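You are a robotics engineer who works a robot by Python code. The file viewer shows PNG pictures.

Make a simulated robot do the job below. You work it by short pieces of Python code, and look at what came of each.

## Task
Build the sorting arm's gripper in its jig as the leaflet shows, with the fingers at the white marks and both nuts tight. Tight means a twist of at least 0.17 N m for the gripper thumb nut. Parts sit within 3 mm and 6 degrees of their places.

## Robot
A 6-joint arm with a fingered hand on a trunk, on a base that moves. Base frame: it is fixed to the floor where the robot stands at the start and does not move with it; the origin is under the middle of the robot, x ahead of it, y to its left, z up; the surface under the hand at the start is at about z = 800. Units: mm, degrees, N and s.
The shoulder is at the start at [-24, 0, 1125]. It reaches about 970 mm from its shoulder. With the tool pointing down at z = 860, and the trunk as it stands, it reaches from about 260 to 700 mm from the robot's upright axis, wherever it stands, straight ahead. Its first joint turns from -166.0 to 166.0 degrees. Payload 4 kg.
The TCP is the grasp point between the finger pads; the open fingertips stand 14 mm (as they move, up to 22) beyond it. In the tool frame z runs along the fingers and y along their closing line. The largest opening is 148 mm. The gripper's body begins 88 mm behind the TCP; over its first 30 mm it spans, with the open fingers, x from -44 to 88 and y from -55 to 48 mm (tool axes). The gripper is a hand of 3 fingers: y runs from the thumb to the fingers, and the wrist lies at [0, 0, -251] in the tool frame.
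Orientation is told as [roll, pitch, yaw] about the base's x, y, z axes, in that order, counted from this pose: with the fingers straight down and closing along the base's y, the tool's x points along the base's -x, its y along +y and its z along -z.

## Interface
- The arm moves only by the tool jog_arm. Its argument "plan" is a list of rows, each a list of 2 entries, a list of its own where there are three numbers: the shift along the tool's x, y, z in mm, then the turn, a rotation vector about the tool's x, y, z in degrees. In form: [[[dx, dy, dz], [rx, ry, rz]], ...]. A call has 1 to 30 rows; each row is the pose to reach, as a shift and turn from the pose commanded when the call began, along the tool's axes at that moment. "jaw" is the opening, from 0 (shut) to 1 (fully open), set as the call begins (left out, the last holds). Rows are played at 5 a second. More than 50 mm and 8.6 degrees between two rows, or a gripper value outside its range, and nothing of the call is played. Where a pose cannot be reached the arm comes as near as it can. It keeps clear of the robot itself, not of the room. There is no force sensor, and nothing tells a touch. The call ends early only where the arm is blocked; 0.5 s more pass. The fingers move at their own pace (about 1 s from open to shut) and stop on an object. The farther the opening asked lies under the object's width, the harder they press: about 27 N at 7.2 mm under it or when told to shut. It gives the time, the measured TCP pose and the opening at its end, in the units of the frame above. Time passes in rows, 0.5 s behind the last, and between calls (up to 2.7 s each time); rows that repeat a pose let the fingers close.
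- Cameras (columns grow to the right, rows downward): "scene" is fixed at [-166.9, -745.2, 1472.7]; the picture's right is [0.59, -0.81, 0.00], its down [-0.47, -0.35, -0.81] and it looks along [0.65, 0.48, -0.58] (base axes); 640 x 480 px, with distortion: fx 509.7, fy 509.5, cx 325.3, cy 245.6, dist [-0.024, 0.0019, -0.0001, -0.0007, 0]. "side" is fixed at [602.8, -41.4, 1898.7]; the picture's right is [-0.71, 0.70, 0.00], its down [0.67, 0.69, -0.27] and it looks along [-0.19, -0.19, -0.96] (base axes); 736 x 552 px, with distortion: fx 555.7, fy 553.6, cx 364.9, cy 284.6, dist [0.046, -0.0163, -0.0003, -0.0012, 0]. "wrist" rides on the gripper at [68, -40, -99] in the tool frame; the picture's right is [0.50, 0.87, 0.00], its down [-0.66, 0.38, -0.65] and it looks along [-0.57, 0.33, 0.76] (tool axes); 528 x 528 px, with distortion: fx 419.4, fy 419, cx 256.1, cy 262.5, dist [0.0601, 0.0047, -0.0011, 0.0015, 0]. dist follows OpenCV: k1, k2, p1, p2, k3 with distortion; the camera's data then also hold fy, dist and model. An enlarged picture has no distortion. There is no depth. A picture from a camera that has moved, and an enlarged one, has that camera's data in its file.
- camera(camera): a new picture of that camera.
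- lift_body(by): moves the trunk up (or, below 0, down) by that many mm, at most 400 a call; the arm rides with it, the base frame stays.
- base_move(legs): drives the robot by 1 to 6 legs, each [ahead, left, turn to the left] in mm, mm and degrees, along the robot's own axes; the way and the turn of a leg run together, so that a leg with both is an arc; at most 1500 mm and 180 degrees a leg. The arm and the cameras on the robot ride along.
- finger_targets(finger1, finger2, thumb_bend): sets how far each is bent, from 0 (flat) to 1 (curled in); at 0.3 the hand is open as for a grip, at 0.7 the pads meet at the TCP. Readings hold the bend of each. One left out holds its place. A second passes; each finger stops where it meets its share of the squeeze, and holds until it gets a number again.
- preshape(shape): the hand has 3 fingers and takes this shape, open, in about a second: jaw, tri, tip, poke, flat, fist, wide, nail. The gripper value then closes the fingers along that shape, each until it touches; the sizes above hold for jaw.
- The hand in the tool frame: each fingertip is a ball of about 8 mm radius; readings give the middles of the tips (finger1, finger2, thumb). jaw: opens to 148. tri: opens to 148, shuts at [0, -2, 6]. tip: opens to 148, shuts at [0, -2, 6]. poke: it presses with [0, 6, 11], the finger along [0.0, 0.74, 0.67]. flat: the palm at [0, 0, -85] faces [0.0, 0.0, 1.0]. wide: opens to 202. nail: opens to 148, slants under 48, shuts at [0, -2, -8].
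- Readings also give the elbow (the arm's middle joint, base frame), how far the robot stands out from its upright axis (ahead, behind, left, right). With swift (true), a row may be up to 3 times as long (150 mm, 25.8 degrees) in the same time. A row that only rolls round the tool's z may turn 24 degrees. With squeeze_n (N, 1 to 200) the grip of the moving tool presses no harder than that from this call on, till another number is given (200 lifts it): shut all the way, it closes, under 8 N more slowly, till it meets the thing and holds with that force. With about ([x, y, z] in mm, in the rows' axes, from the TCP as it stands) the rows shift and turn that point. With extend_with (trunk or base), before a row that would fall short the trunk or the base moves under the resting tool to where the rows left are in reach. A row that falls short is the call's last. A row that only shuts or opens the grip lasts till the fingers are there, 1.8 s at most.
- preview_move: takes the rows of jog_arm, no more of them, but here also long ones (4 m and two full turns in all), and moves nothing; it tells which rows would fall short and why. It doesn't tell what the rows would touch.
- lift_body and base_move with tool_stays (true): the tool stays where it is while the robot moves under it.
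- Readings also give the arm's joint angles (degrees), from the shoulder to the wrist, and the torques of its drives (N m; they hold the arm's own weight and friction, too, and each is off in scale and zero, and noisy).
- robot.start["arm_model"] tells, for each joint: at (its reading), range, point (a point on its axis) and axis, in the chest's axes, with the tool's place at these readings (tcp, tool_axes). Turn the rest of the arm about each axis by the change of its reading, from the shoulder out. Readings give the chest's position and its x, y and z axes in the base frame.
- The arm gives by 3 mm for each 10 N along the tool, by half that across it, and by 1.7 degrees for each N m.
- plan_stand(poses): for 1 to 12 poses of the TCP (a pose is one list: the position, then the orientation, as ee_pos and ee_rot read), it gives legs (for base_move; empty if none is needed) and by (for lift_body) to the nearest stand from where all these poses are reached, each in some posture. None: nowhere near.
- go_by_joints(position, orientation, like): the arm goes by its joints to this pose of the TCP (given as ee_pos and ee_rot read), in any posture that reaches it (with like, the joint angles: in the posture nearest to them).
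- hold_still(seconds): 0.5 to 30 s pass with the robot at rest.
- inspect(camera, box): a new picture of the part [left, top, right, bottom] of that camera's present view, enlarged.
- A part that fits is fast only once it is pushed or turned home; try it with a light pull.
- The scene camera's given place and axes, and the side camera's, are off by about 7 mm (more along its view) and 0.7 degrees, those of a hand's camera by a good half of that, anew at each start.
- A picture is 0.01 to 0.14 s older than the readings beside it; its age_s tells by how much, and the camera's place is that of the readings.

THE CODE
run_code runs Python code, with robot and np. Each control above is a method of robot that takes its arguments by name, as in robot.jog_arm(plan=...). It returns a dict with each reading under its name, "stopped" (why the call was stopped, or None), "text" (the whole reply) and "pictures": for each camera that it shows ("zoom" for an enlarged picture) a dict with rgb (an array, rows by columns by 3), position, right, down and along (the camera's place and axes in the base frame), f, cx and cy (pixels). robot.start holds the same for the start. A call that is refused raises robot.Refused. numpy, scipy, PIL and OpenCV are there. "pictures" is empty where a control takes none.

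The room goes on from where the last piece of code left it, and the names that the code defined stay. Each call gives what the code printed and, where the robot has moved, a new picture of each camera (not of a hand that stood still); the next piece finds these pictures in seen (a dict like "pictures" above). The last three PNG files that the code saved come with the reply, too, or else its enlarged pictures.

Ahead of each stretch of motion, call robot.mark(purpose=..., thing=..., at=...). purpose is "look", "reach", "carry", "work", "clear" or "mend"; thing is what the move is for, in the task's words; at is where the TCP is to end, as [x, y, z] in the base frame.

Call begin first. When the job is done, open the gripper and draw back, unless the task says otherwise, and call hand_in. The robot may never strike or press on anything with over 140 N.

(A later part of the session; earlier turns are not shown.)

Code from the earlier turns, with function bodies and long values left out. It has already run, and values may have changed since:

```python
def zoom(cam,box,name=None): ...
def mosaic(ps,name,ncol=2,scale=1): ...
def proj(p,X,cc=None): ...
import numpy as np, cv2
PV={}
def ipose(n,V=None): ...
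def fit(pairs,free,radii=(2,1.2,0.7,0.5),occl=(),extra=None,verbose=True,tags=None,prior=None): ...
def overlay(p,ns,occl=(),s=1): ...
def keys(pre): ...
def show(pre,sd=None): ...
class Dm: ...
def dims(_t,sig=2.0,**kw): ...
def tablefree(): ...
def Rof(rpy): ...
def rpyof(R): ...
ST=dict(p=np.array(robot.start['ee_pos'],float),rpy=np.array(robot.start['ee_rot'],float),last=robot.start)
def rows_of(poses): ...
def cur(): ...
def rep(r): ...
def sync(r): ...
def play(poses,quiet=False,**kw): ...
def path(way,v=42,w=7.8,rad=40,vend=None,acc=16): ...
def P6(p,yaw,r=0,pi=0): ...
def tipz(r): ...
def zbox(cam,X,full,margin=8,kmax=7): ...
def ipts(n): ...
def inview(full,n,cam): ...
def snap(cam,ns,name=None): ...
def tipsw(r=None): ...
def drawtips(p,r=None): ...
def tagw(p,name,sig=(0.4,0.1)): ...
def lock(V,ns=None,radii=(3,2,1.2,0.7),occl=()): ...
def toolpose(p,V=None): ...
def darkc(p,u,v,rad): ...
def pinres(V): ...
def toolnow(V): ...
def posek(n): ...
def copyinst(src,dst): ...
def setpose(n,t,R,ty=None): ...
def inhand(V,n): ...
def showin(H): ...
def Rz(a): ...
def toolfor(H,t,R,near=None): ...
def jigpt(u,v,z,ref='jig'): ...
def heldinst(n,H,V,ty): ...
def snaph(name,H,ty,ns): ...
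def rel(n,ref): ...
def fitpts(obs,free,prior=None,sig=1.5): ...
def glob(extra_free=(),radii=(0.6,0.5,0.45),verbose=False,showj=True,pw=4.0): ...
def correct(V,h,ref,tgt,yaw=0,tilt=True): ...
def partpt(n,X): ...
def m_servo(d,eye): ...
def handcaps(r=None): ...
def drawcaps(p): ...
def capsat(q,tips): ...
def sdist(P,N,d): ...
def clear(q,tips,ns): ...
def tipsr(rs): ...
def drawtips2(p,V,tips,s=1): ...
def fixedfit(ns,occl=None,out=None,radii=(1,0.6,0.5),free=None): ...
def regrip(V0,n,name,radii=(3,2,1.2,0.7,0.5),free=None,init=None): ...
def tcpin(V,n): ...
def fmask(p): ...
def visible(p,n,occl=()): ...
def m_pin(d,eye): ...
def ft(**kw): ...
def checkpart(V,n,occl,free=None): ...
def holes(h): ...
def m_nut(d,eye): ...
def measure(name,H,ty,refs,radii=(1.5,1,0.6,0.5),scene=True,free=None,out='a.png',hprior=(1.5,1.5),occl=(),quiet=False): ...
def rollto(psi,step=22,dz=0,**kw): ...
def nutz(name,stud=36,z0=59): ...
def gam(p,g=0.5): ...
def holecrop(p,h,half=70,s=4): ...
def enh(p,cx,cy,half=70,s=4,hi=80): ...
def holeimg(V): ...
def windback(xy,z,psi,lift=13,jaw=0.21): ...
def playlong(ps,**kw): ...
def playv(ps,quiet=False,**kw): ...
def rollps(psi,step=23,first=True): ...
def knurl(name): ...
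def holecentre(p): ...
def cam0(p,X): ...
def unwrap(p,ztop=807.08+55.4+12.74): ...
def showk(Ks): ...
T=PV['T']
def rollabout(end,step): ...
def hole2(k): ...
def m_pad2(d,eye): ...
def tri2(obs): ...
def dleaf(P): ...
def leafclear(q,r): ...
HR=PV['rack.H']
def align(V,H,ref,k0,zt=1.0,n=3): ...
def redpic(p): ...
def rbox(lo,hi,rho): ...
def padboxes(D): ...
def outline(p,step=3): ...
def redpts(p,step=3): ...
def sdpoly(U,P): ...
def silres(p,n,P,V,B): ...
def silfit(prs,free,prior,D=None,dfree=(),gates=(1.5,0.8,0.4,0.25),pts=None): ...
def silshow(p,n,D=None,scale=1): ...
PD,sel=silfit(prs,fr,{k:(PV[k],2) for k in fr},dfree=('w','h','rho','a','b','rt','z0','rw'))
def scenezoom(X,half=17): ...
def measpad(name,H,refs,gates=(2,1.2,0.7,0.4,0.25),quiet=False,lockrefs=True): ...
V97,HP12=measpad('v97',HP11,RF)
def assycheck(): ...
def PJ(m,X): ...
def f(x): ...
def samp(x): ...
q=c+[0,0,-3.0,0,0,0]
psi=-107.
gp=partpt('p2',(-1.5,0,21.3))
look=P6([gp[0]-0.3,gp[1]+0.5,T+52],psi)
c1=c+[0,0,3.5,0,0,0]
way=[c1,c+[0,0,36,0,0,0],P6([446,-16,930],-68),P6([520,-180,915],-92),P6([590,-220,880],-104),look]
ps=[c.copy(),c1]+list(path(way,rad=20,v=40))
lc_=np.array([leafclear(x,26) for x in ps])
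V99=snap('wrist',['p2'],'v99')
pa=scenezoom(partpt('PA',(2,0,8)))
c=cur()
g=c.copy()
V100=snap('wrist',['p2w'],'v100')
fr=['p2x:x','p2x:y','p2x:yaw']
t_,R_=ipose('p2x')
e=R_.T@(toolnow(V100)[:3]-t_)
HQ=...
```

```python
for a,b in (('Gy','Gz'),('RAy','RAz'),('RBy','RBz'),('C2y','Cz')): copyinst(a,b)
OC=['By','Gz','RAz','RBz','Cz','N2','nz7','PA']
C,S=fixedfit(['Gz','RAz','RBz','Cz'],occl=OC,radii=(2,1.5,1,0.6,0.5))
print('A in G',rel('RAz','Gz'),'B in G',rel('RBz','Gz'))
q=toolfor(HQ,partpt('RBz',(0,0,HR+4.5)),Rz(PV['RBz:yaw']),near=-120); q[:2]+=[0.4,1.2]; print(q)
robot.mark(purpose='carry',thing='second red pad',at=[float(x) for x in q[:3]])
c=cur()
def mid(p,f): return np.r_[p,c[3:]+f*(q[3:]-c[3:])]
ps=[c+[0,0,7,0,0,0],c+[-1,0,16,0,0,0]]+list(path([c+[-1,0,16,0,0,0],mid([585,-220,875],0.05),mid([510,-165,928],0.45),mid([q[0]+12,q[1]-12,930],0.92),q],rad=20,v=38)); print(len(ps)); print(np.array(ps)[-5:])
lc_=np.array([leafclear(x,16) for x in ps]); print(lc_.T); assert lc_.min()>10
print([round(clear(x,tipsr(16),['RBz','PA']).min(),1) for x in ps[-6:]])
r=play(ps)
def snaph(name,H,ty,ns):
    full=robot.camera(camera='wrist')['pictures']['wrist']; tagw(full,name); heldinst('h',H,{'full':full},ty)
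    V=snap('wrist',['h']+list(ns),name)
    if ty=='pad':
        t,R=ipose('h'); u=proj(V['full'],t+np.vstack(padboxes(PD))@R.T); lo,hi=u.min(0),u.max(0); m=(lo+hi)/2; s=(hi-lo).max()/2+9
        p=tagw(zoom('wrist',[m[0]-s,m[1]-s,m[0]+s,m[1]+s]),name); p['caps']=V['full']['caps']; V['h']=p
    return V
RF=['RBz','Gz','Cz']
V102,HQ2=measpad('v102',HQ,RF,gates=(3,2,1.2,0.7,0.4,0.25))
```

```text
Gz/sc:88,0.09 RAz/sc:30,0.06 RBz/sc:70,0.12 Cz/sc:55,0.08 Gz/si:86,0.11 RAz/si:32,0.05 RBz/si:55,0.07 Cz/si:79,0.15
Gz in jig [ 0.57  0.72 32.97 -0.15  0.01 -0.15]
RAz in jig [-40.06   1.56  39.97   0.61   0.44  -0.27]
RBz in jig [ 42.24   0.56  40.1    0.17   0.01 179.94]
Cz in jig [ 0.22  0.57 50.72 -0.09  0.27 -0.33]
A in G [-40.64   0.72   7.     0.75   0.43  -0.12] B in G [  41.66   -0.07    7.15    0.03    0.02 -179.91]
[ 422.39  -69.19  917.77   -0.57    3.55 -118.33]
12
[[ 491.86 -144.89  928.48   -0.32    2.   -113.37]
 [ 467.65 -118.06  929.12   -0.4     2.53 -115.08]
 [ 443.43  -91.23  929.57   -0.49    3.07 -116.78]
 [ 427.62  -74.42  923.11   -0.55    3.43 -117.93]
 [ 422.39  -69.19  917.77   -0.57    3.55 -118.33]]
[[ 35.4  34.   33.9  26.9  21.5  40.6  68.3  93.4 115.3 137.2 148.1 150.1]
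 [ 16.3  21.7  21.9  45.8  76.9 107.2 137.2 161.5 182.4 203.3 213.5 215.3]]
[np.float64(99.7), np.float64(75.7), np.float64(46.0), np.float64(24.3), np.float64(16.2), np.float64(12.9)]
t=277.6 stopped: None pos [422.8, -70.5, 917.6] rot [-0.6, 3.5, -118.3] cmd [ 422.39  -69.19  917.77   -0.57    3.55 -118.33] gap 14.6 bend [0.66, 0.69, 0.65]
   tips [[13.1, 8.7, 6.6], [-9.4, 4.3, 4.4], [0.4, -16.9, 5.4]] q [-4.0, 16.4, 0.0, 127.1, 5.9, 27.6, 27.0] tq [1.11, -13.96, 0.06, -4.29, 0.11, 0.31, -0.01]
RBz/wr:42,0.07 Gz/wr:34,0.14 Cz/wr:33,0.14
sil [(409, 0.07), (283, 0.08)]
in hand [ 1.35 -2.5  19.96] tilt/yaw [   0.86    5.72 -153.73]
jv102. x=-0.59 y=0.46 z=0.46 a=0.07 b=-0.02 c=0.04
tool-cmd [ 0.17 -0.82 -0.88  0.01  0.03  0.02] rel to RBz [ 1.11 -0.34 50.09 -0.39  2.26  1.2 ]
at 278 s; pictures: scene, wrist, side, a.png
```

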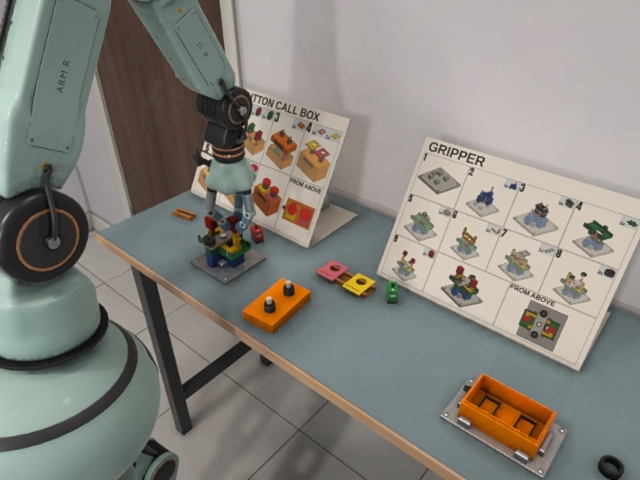

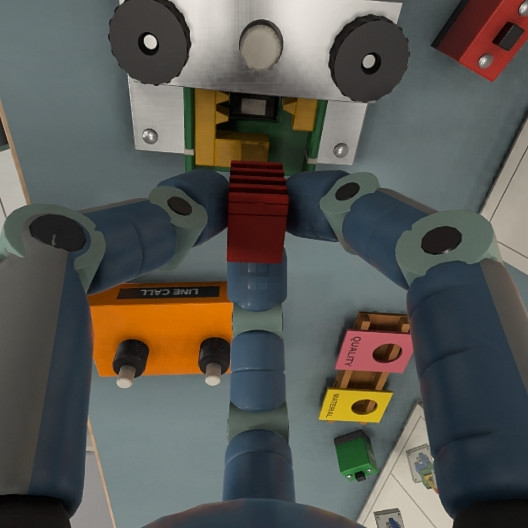

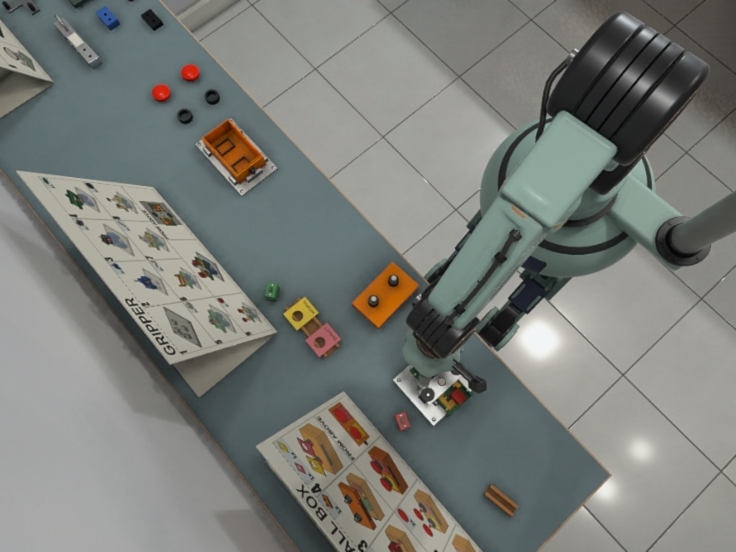

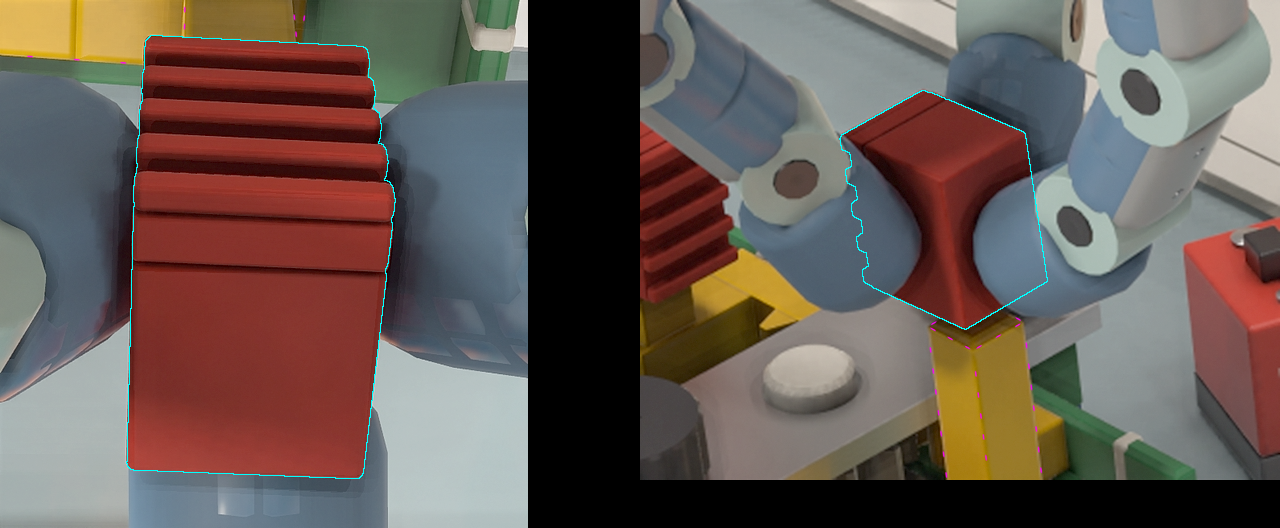

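```python
q=correct(V102,'hv102','RBz',(0,0,HR+1.6)); c=cur(); print(q-c)
r=play([c+0.55*(q-c),q]); V103,HQ3=measpad('v103',HQ2,RF); Vn,Hn=V103,HQ3; e=rel('hv103','RBz')
if np.abs(e[:2]).max()>=0.75 and e[2]>HR+0.5:
    q=correct(V103,'hv103','RBz',(0,0,HR+0.5),tilt=False); c=cur(); q[:2]=c[:2]+0.7*(q[:2]-c[:2]); print(q-c)
    r=play([q]); Vn,Hn=measpad('v104',HQ3,RF); e=rel('hv104','RBz')
if np.abs(e[:2]).max()<0.75 and np.abs(e[3:]).max()<2:
    q=correct(Vn,Vn['h'],'RBz',(0,0,27),tilt=False); c=cur(); q[:2]=c[:2]+0.5*(q[:2]-c[:2]); q[5]=c[5]+0.5*(q[5]-c[5]); print(q-c)
    r=play([c+(q-c)*[a,a,b,a,a,a] for a,b in ((0.8,0.1),(1,0.25),(1,0.5),(1,0.78),(1,1))])
    V105,HQ5=measpad('v105',Hn,RF)
```

```text
[-0.46 -1.9  -3.12 -1.2   1.94 -1.3 ]
t=278.4 stopped: None pos [421.7, -71.0, 915.4] rot [-1.6, 5.4, -119.7] cmd [ 421.93  -71.09  914.64   -1.77    5.49 -119.63] gap 14.6 bend [0.66, 0.69, 0.65]
   tips [[13.1, 8.7, 6.6], [-9.4, 4.3, 4.4], [0.4, -16.9, 5.4]] q [-2.3, 16.6, 0.0, 127.5, 11.3, 27.2, 21.9] tq [0.62, -14.08, 0.13, -3.99, -0.01, 0.26, 0.05]
RBz/wr:38,0.09 Gz/wr:30,0.16 Cz/wr:33,0.11
sil [(409, 0.07), (312, 0.07)]
in hand [ 1.33 -2.49 20.08] tilt/yaw [   0.92    5.54 -153.68]
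jv103. x=0.78 y=-1.13 z=-0.38 a=0.03 b=-0.04 c=-0.08
tool-cmd [-0.16 -0.8  -0.1   0.21 -0.02 -0.01] rel to RBz [-0.06  0.26 47.77 -0.28 -0.07  0.01]
[  0.1    0.02 -20.77  -0.     0.    -0.  ]
t=279.7 stopped: None pos [422.9, -71.1, 894.1] rot [-1.7, 5.3, -119.6] cmd [ 422.03  -71.06  893.88   -1.77    5.49 -119.63] gap 15.0 bend [0.66, 0.69, 0.65]
   tips [[11.4, 8.0, 5.2], [-9.4, 4.3, 4.4], [0.4, -16.9, 5.4]] q [-2.3, 19.6, 0.0, 127.8, 12.6, 24.1, 20.3] tq [1.29, -15.66, 0.46, -2.97, 0.15, 0.15, -0.04]
RBz/wr:22,0.10 Gz/wr:27,0.23 Cz/wr:35,0.14
sil [(415, 0.07), (320, 0.09)]
in hand [ 1.8  -2.65 19.08] tilt/yaw [   0.29    5.48 -153.96]
jv105. x=0.04 y=-0.24 z=-0.26 a=0.09 b=-0.03 c=0.07
tool-cmd [-0.47 -1.15 -1.61  0.1  -0.02  0.13] rel to RBz [ 0.01  0.39 26.55 -0.78 -0.18 -0.12]
at 280 s; pictures: scene, wrist, side, a.png
```

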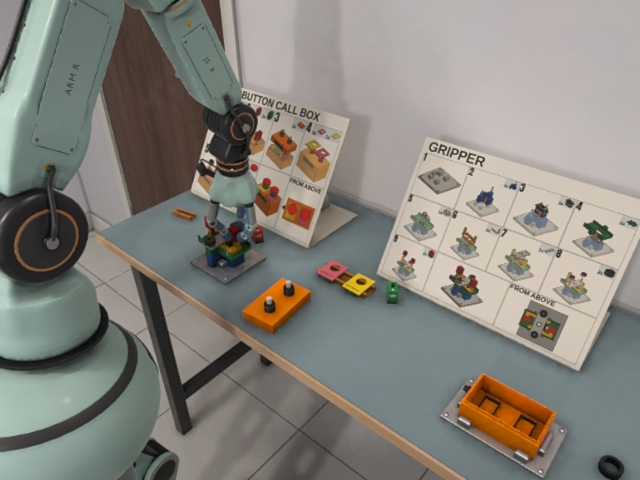

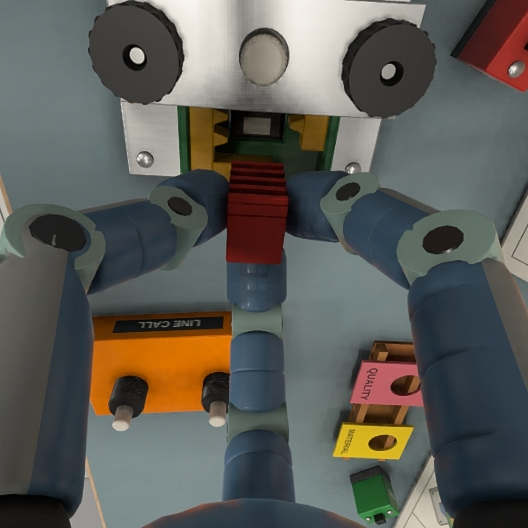

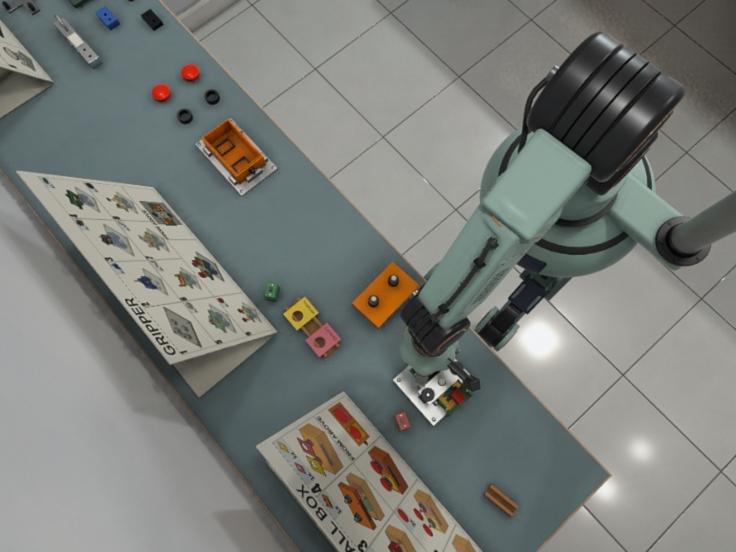

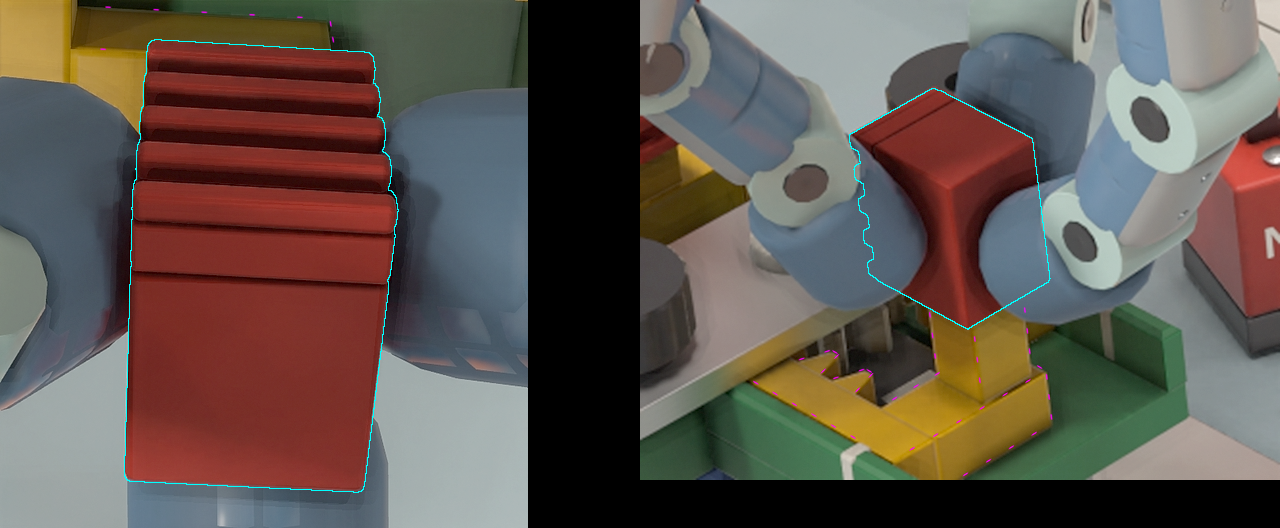

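```python
c=cur(); q=c+[0,0,-6.8,0,0,0]
robot.mark(purpose='work',thing='second red pad',at=[float(q[0]),float(q[1]),float(q[2]-3)])
r=play([c+(q-c)*f for f in (0.4,0.75,1)])
c=cur(); q=c+[0,0,-3.2,0,0,0]
r=play([c+(q-c)*f for f in (0.15,0.55,1)],jaw=0,squeeze_n=17)
H0=(HQ5[0]+[0,0,-3.0],HQ5[1])
V106,HQ6=measpad('v106',H0,['Gz','Cz'],gates=(3,2,1.2,0.7,0.4,0.25)); print('pad in RBz',rel('hv106','RBz'))
```

```text
t=280.7 stopped: None pos [422.0, -73.1, 889.2] rot [-1.5, 5.4, -119.5] cmd [ 422.03  -71.06  887.08   -1.77    5.49 -119.63] gap 14.5 bend [0.67, 0.69, 0.65]
   tips [[11.4, 8.0, 5.2], [-10.0, 4.3, 5.6], [0.4, -16.9, 5.4]] q [-2.2, 20.4, 0.0, 127.7, 13.2, 23.4, 19.7] tq [0.73, -13.08, 0.14, -2.79, -0.08, 0.07, 0.07]
t=281.5 stopped: None pos [422.9, -72.5, 888.1] rot [-1.5, 5.5, -119.5] cmd [ 422.03  -71.06  883.88   -1.77    5.49 -119.63] gap 15.9 bend [0.67, 0.7, 0.65]
   tips [[12.2, 7.1, 6.8], [-9.6, 3.5, 5.5], [-0.3, -16.1, 4.9]] q [-2.2, 20.6, 0.0, 127.7, 13.4, 23.2, 19.3] tq [1.08, -10.77, 0.05, -1.73, 0.04, -0.13, -0.05]
Gz/wr:27,0.11 Cz/wr:34,0.10
sil [(406, 0.06), (326, 0.09)]
in hand [ 1.58 -2.7  18.34] tilt/yaw [   1.99    5.68 -154.06]
jv106. x=0.27 y=0.10 z=0.09 a=0.02 b=-0.03 c=-0.04
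tool-cmd [ 0.49 -1.37  3.9   0.2   0.1   0.07] rel to Gz [ 42.02   0.43  29.92   0.8   -0.02 179.79]
pad in RBz [-0.37 -0.48 22.78  0.78 -0.05 -0.3 ]
at 282 s; pictures: scene, wrist, side, a.png
```

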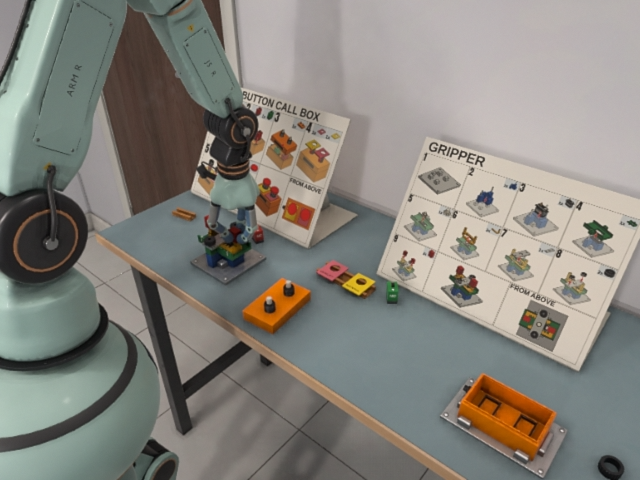

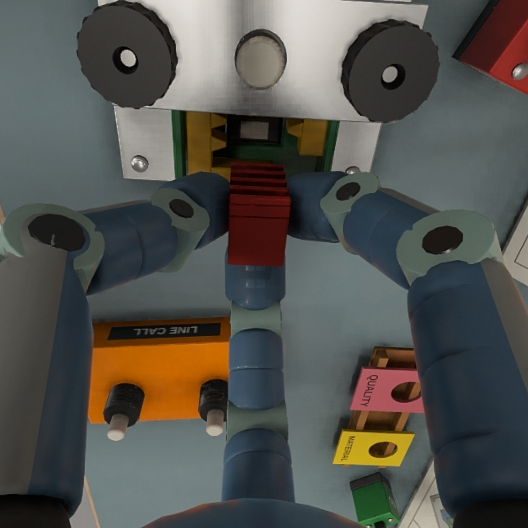

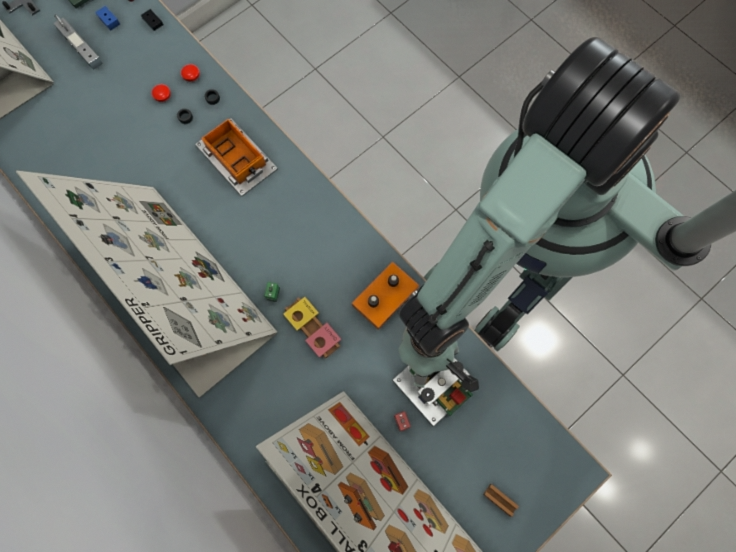

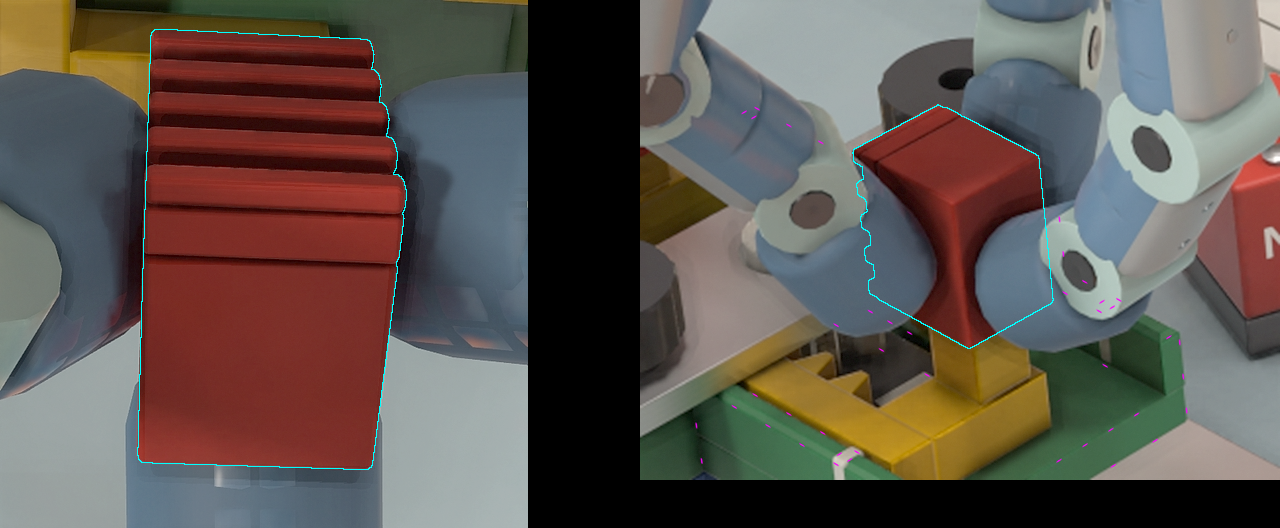

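```python
c=cur(); end=P6([425,75,1000],-120)
robot.mark(purpose='clear',thing='second red pad',at=[425.,75.,1000.])
ps=[c+[0,0,1.5,0,0,0],c+[0,0,4,0,0,0],c+[0,0,14,0,0,0],c+[0,0,32,0,0,0],c+[0,0,52,0,0,0]]
print([round(clear(x,tipsr(26),['N2','nz7','PA']).min(),1) for x in ps])
r=play(ps,jaw=0.245)
c=cur(); r=play(list(path([c,P6([423,-45,975],-120,-1,3),end],rad=30,v=36)),jaw=0.8)
copyinst('hv106','PB')
for a,b in (('Gz','Gf'),('RAz','RAf'),('RBz','RBf'),('Cz','Cf')): copyinst(a,b)
OC=['By','Gf','RAf','RBf','Cf','N2','nz7','PA','PB']
C,S=fixedfit(['Gf','RAf','RBf','Cf'],occl=OC,radii=(2,1.5,1,0.6,0.5))
print('A in G',rel('RAf','Gf'),'B in G',rel('RBf','Gf'))
fs=robot.camera(camera='side')['pictures']['side']; ims=[]
for n in ('PA','PB'):
    pa=scenezoom(partpt(n,(2,0,8))); u=proj(fs,partpt(n,(2,0,13))[None])[0]; pb=zoom('side',[u[0]-24,u[1]-18,u[0]+24,u[1]+18])
    silfit([(pa,n),(pb,n)],posek(n),{k:(PV[k],1.5) for k in posek(n)}); print(n,'in G',rel(n,'Gf'),'in jig',rel(n,'jig'))
for n in ('N2','nz7'):
    Cn=snap('scene',[n]); Sn=snap('side',[n]); Cn[n]['occl']=OC; Sn[n]['occl']=OC; PV[n+':z']=807.08+55
    fit([(Cn[n],n),(Sn[n],n)],[n+':'+k for k in 'xyz'],radii=(1.5,1,0.6,0.5)); print(n,'in jig',rel(n,'jig')[:3])
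mosaic([zoom('scene',[185,205,275,285]),zoom('side',[385,335,490,430])],'b.png')
```

```text
[np.float64(10.5), np.float64(12.1), np.float64(18.7), np.float64(32.8), np.float64(50.3)]
t=282.9 stopped: None pos [422.4, -71.6, 937.7] rot [-1.5, 5.4, -119.5] cmd [ 422.03  -71.06  935.88   -1.77    5.49 -119.63] gap 35.0 bend [0.6, 0.6, 0.61]
   tips [[22.9, 13.0, 6.4], [-23.2, 13.6, 5.4], [0.4, -26.7, 6.4]] q [-2.3, 13.7, 0.0, 127.0, 10.1, 30.6, 23.1] tq [0.45, -14.41, 0.02, -3.88, 0.0, 0.25, -0.02]
t=284.8 stopped: None pos [426.2, 75.6, 1001.7] rot [0.1, -0.4, -120.1] cmd [ 425.   75. 1000.    0.    0. -120.] gap 115.0 bend [0.38, 0.38, 0.4]
   tips [[57.1, 33.6, 5.8], [-58.2, 33.1, 5.4], [-0.1, -66.9, 5.7]] q [-26.6, 12.8, 0.0, 114.4, -5.0, 46.4, 60.0] tq [0.65, -14.67, -0.02, -4.64, 0.07, 0.11, -0.07]
Gf/sc:82,0.11 RAf/sc:28,0.09 RBf/sc:40,0.06 Cf/sc:49,0.08 Gf/si:68,0.12 RAf/si:32,0.05 RBf/si:33,0.07 Cf/si:79,0.14
Gf in jig [ 0.54  0.77 32.95 -0.08 -0.01 -0.1 ]
RAf in jig [-40.15   1.5   40.11   0.53   0.67  -0.26]
RBf in jig [  41.26    0.72   40.16   -0.35   -0.25 -179.55]
Cf in jig [ 0.19  0.58 50.7  -0.1   0.21 -0.3 ]
A in G [-40.69   0.65   7.17   0.61   0.67  -0.16] B in G [  40.72    0.02    7.21   -0.43   -0.26 -179.45]
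sil [(646, 0.08), (194, 0.06)]
PA in G [-40.63   0.61  29.91   0.38   0.07  -0.25] in jig [-40.09   1.49  62.85   0.29   0.07  -0.35]
sil [(648, 0.09), (189, 0.08)]
PB in G [  40.75    0.11   30.07   -0.39   -0.14 -179.74] in jig [  41.29    0.85   63.02   -0.31   -0.13 -179.84]
N2/sc:110,0.06 N2/si:139,0.07
N2 in jig [ 0.36 36.52 55.41]
nz7/sc:149,0.09 nz7/si:154,0.11
nz7 in jig [  0.4  -35.55  55.57]
at 285 s; pictures: scene, wrist, side, b.png
```

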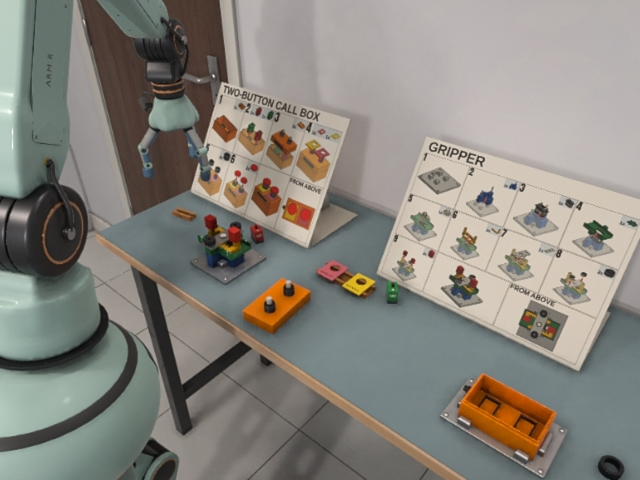

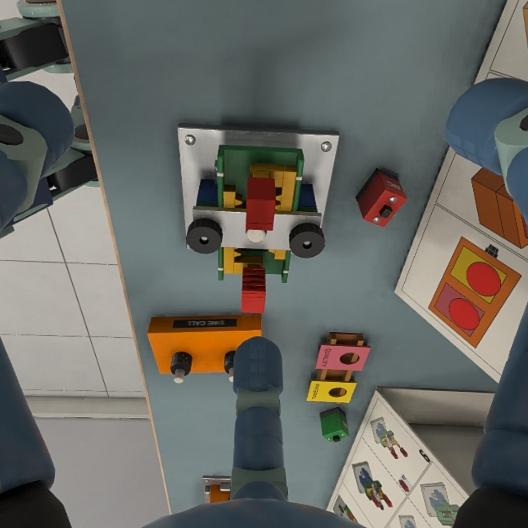

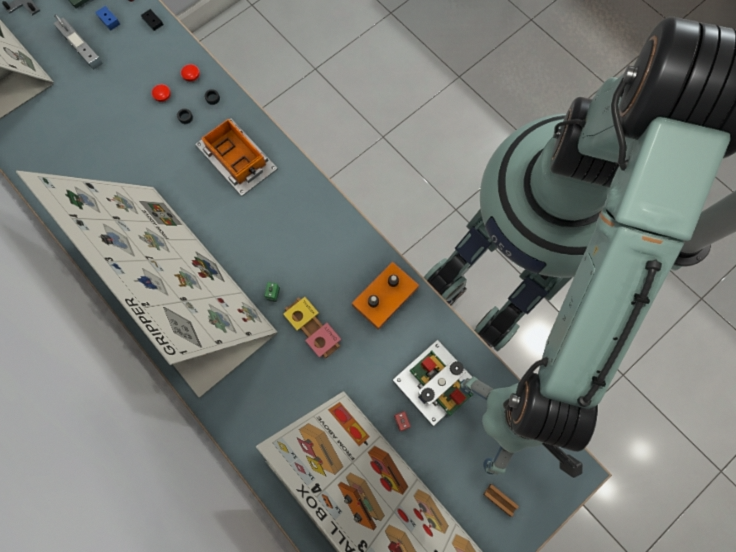

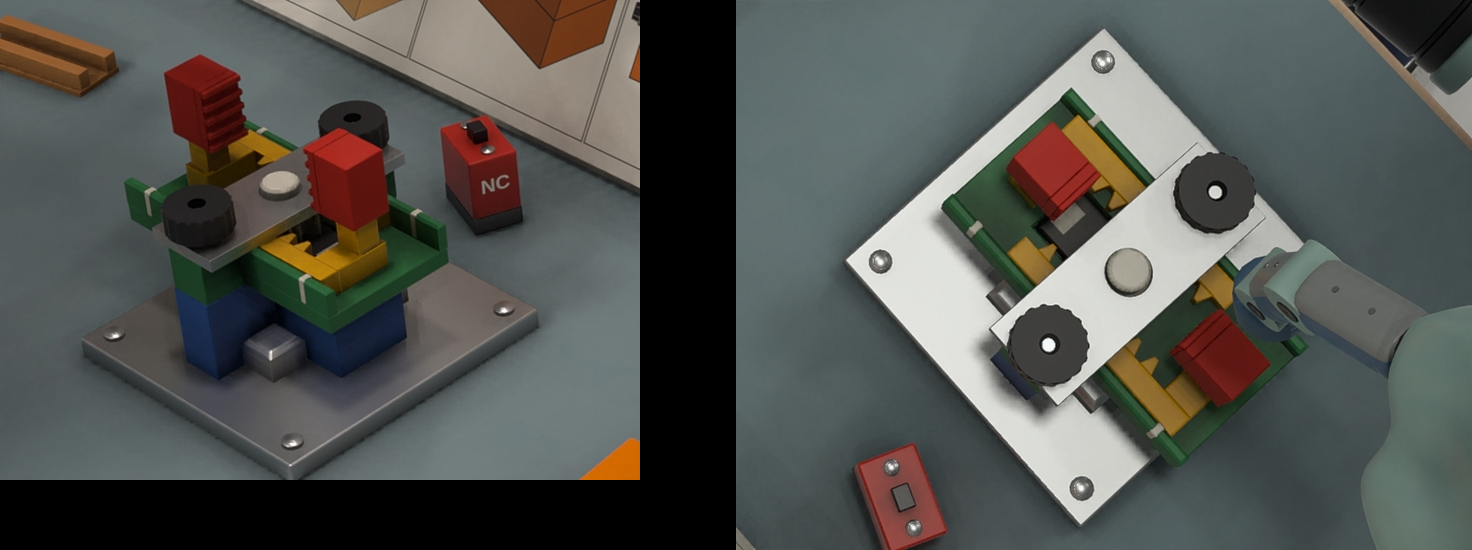

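```python
fa=zoom('scene',[505,292,577,356]); wz=zoom('wrist',[165,115,355,325])
mosaic([fa,wz],'b.png')
s0=robot.start['pictures']; now={c:robot.camera(camera=c)['pictures'][c] for c in ('scene','side')}
def blend(a,b):
    a=a['rgb'].astype(float).mean(2); b=b['rgb'].astype(float).mean(2); b*=a.mean()/b.mean()
    return np.clip(np.stack([a,b,b],-1),0,255).astype(np.uint8)
mosaic([blend(s0[c],now[c]) for c in ('scene','side')],'c.png')
```

```text
at 285 s; pictures: b.png, c.png
```

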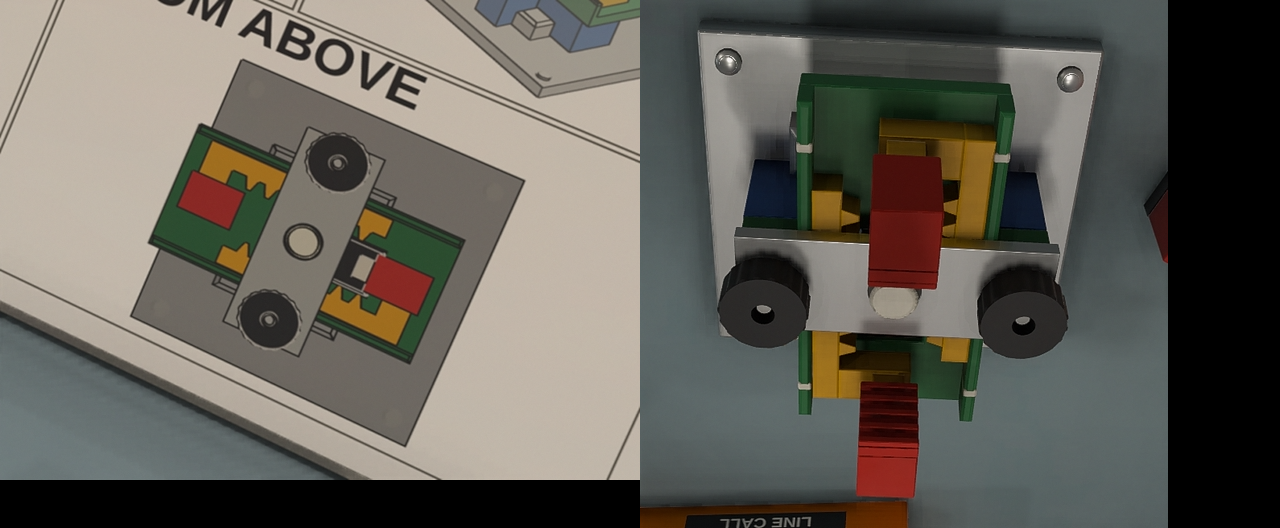

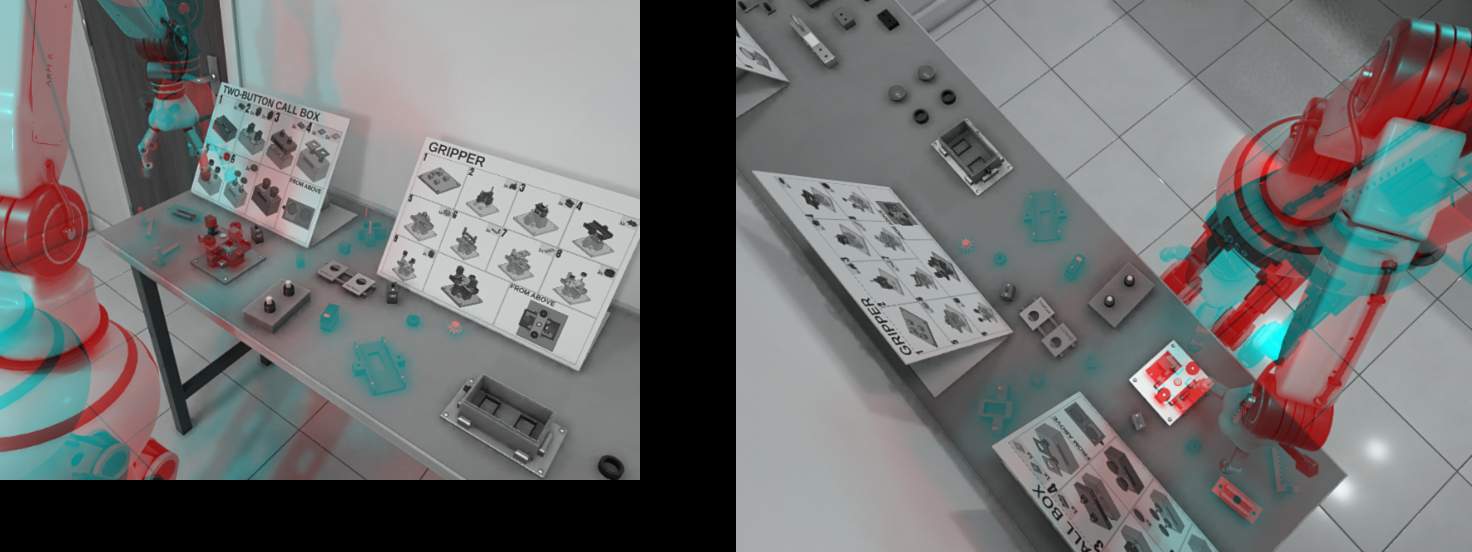

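Request:
hand_in()

```text
Handed in.
```

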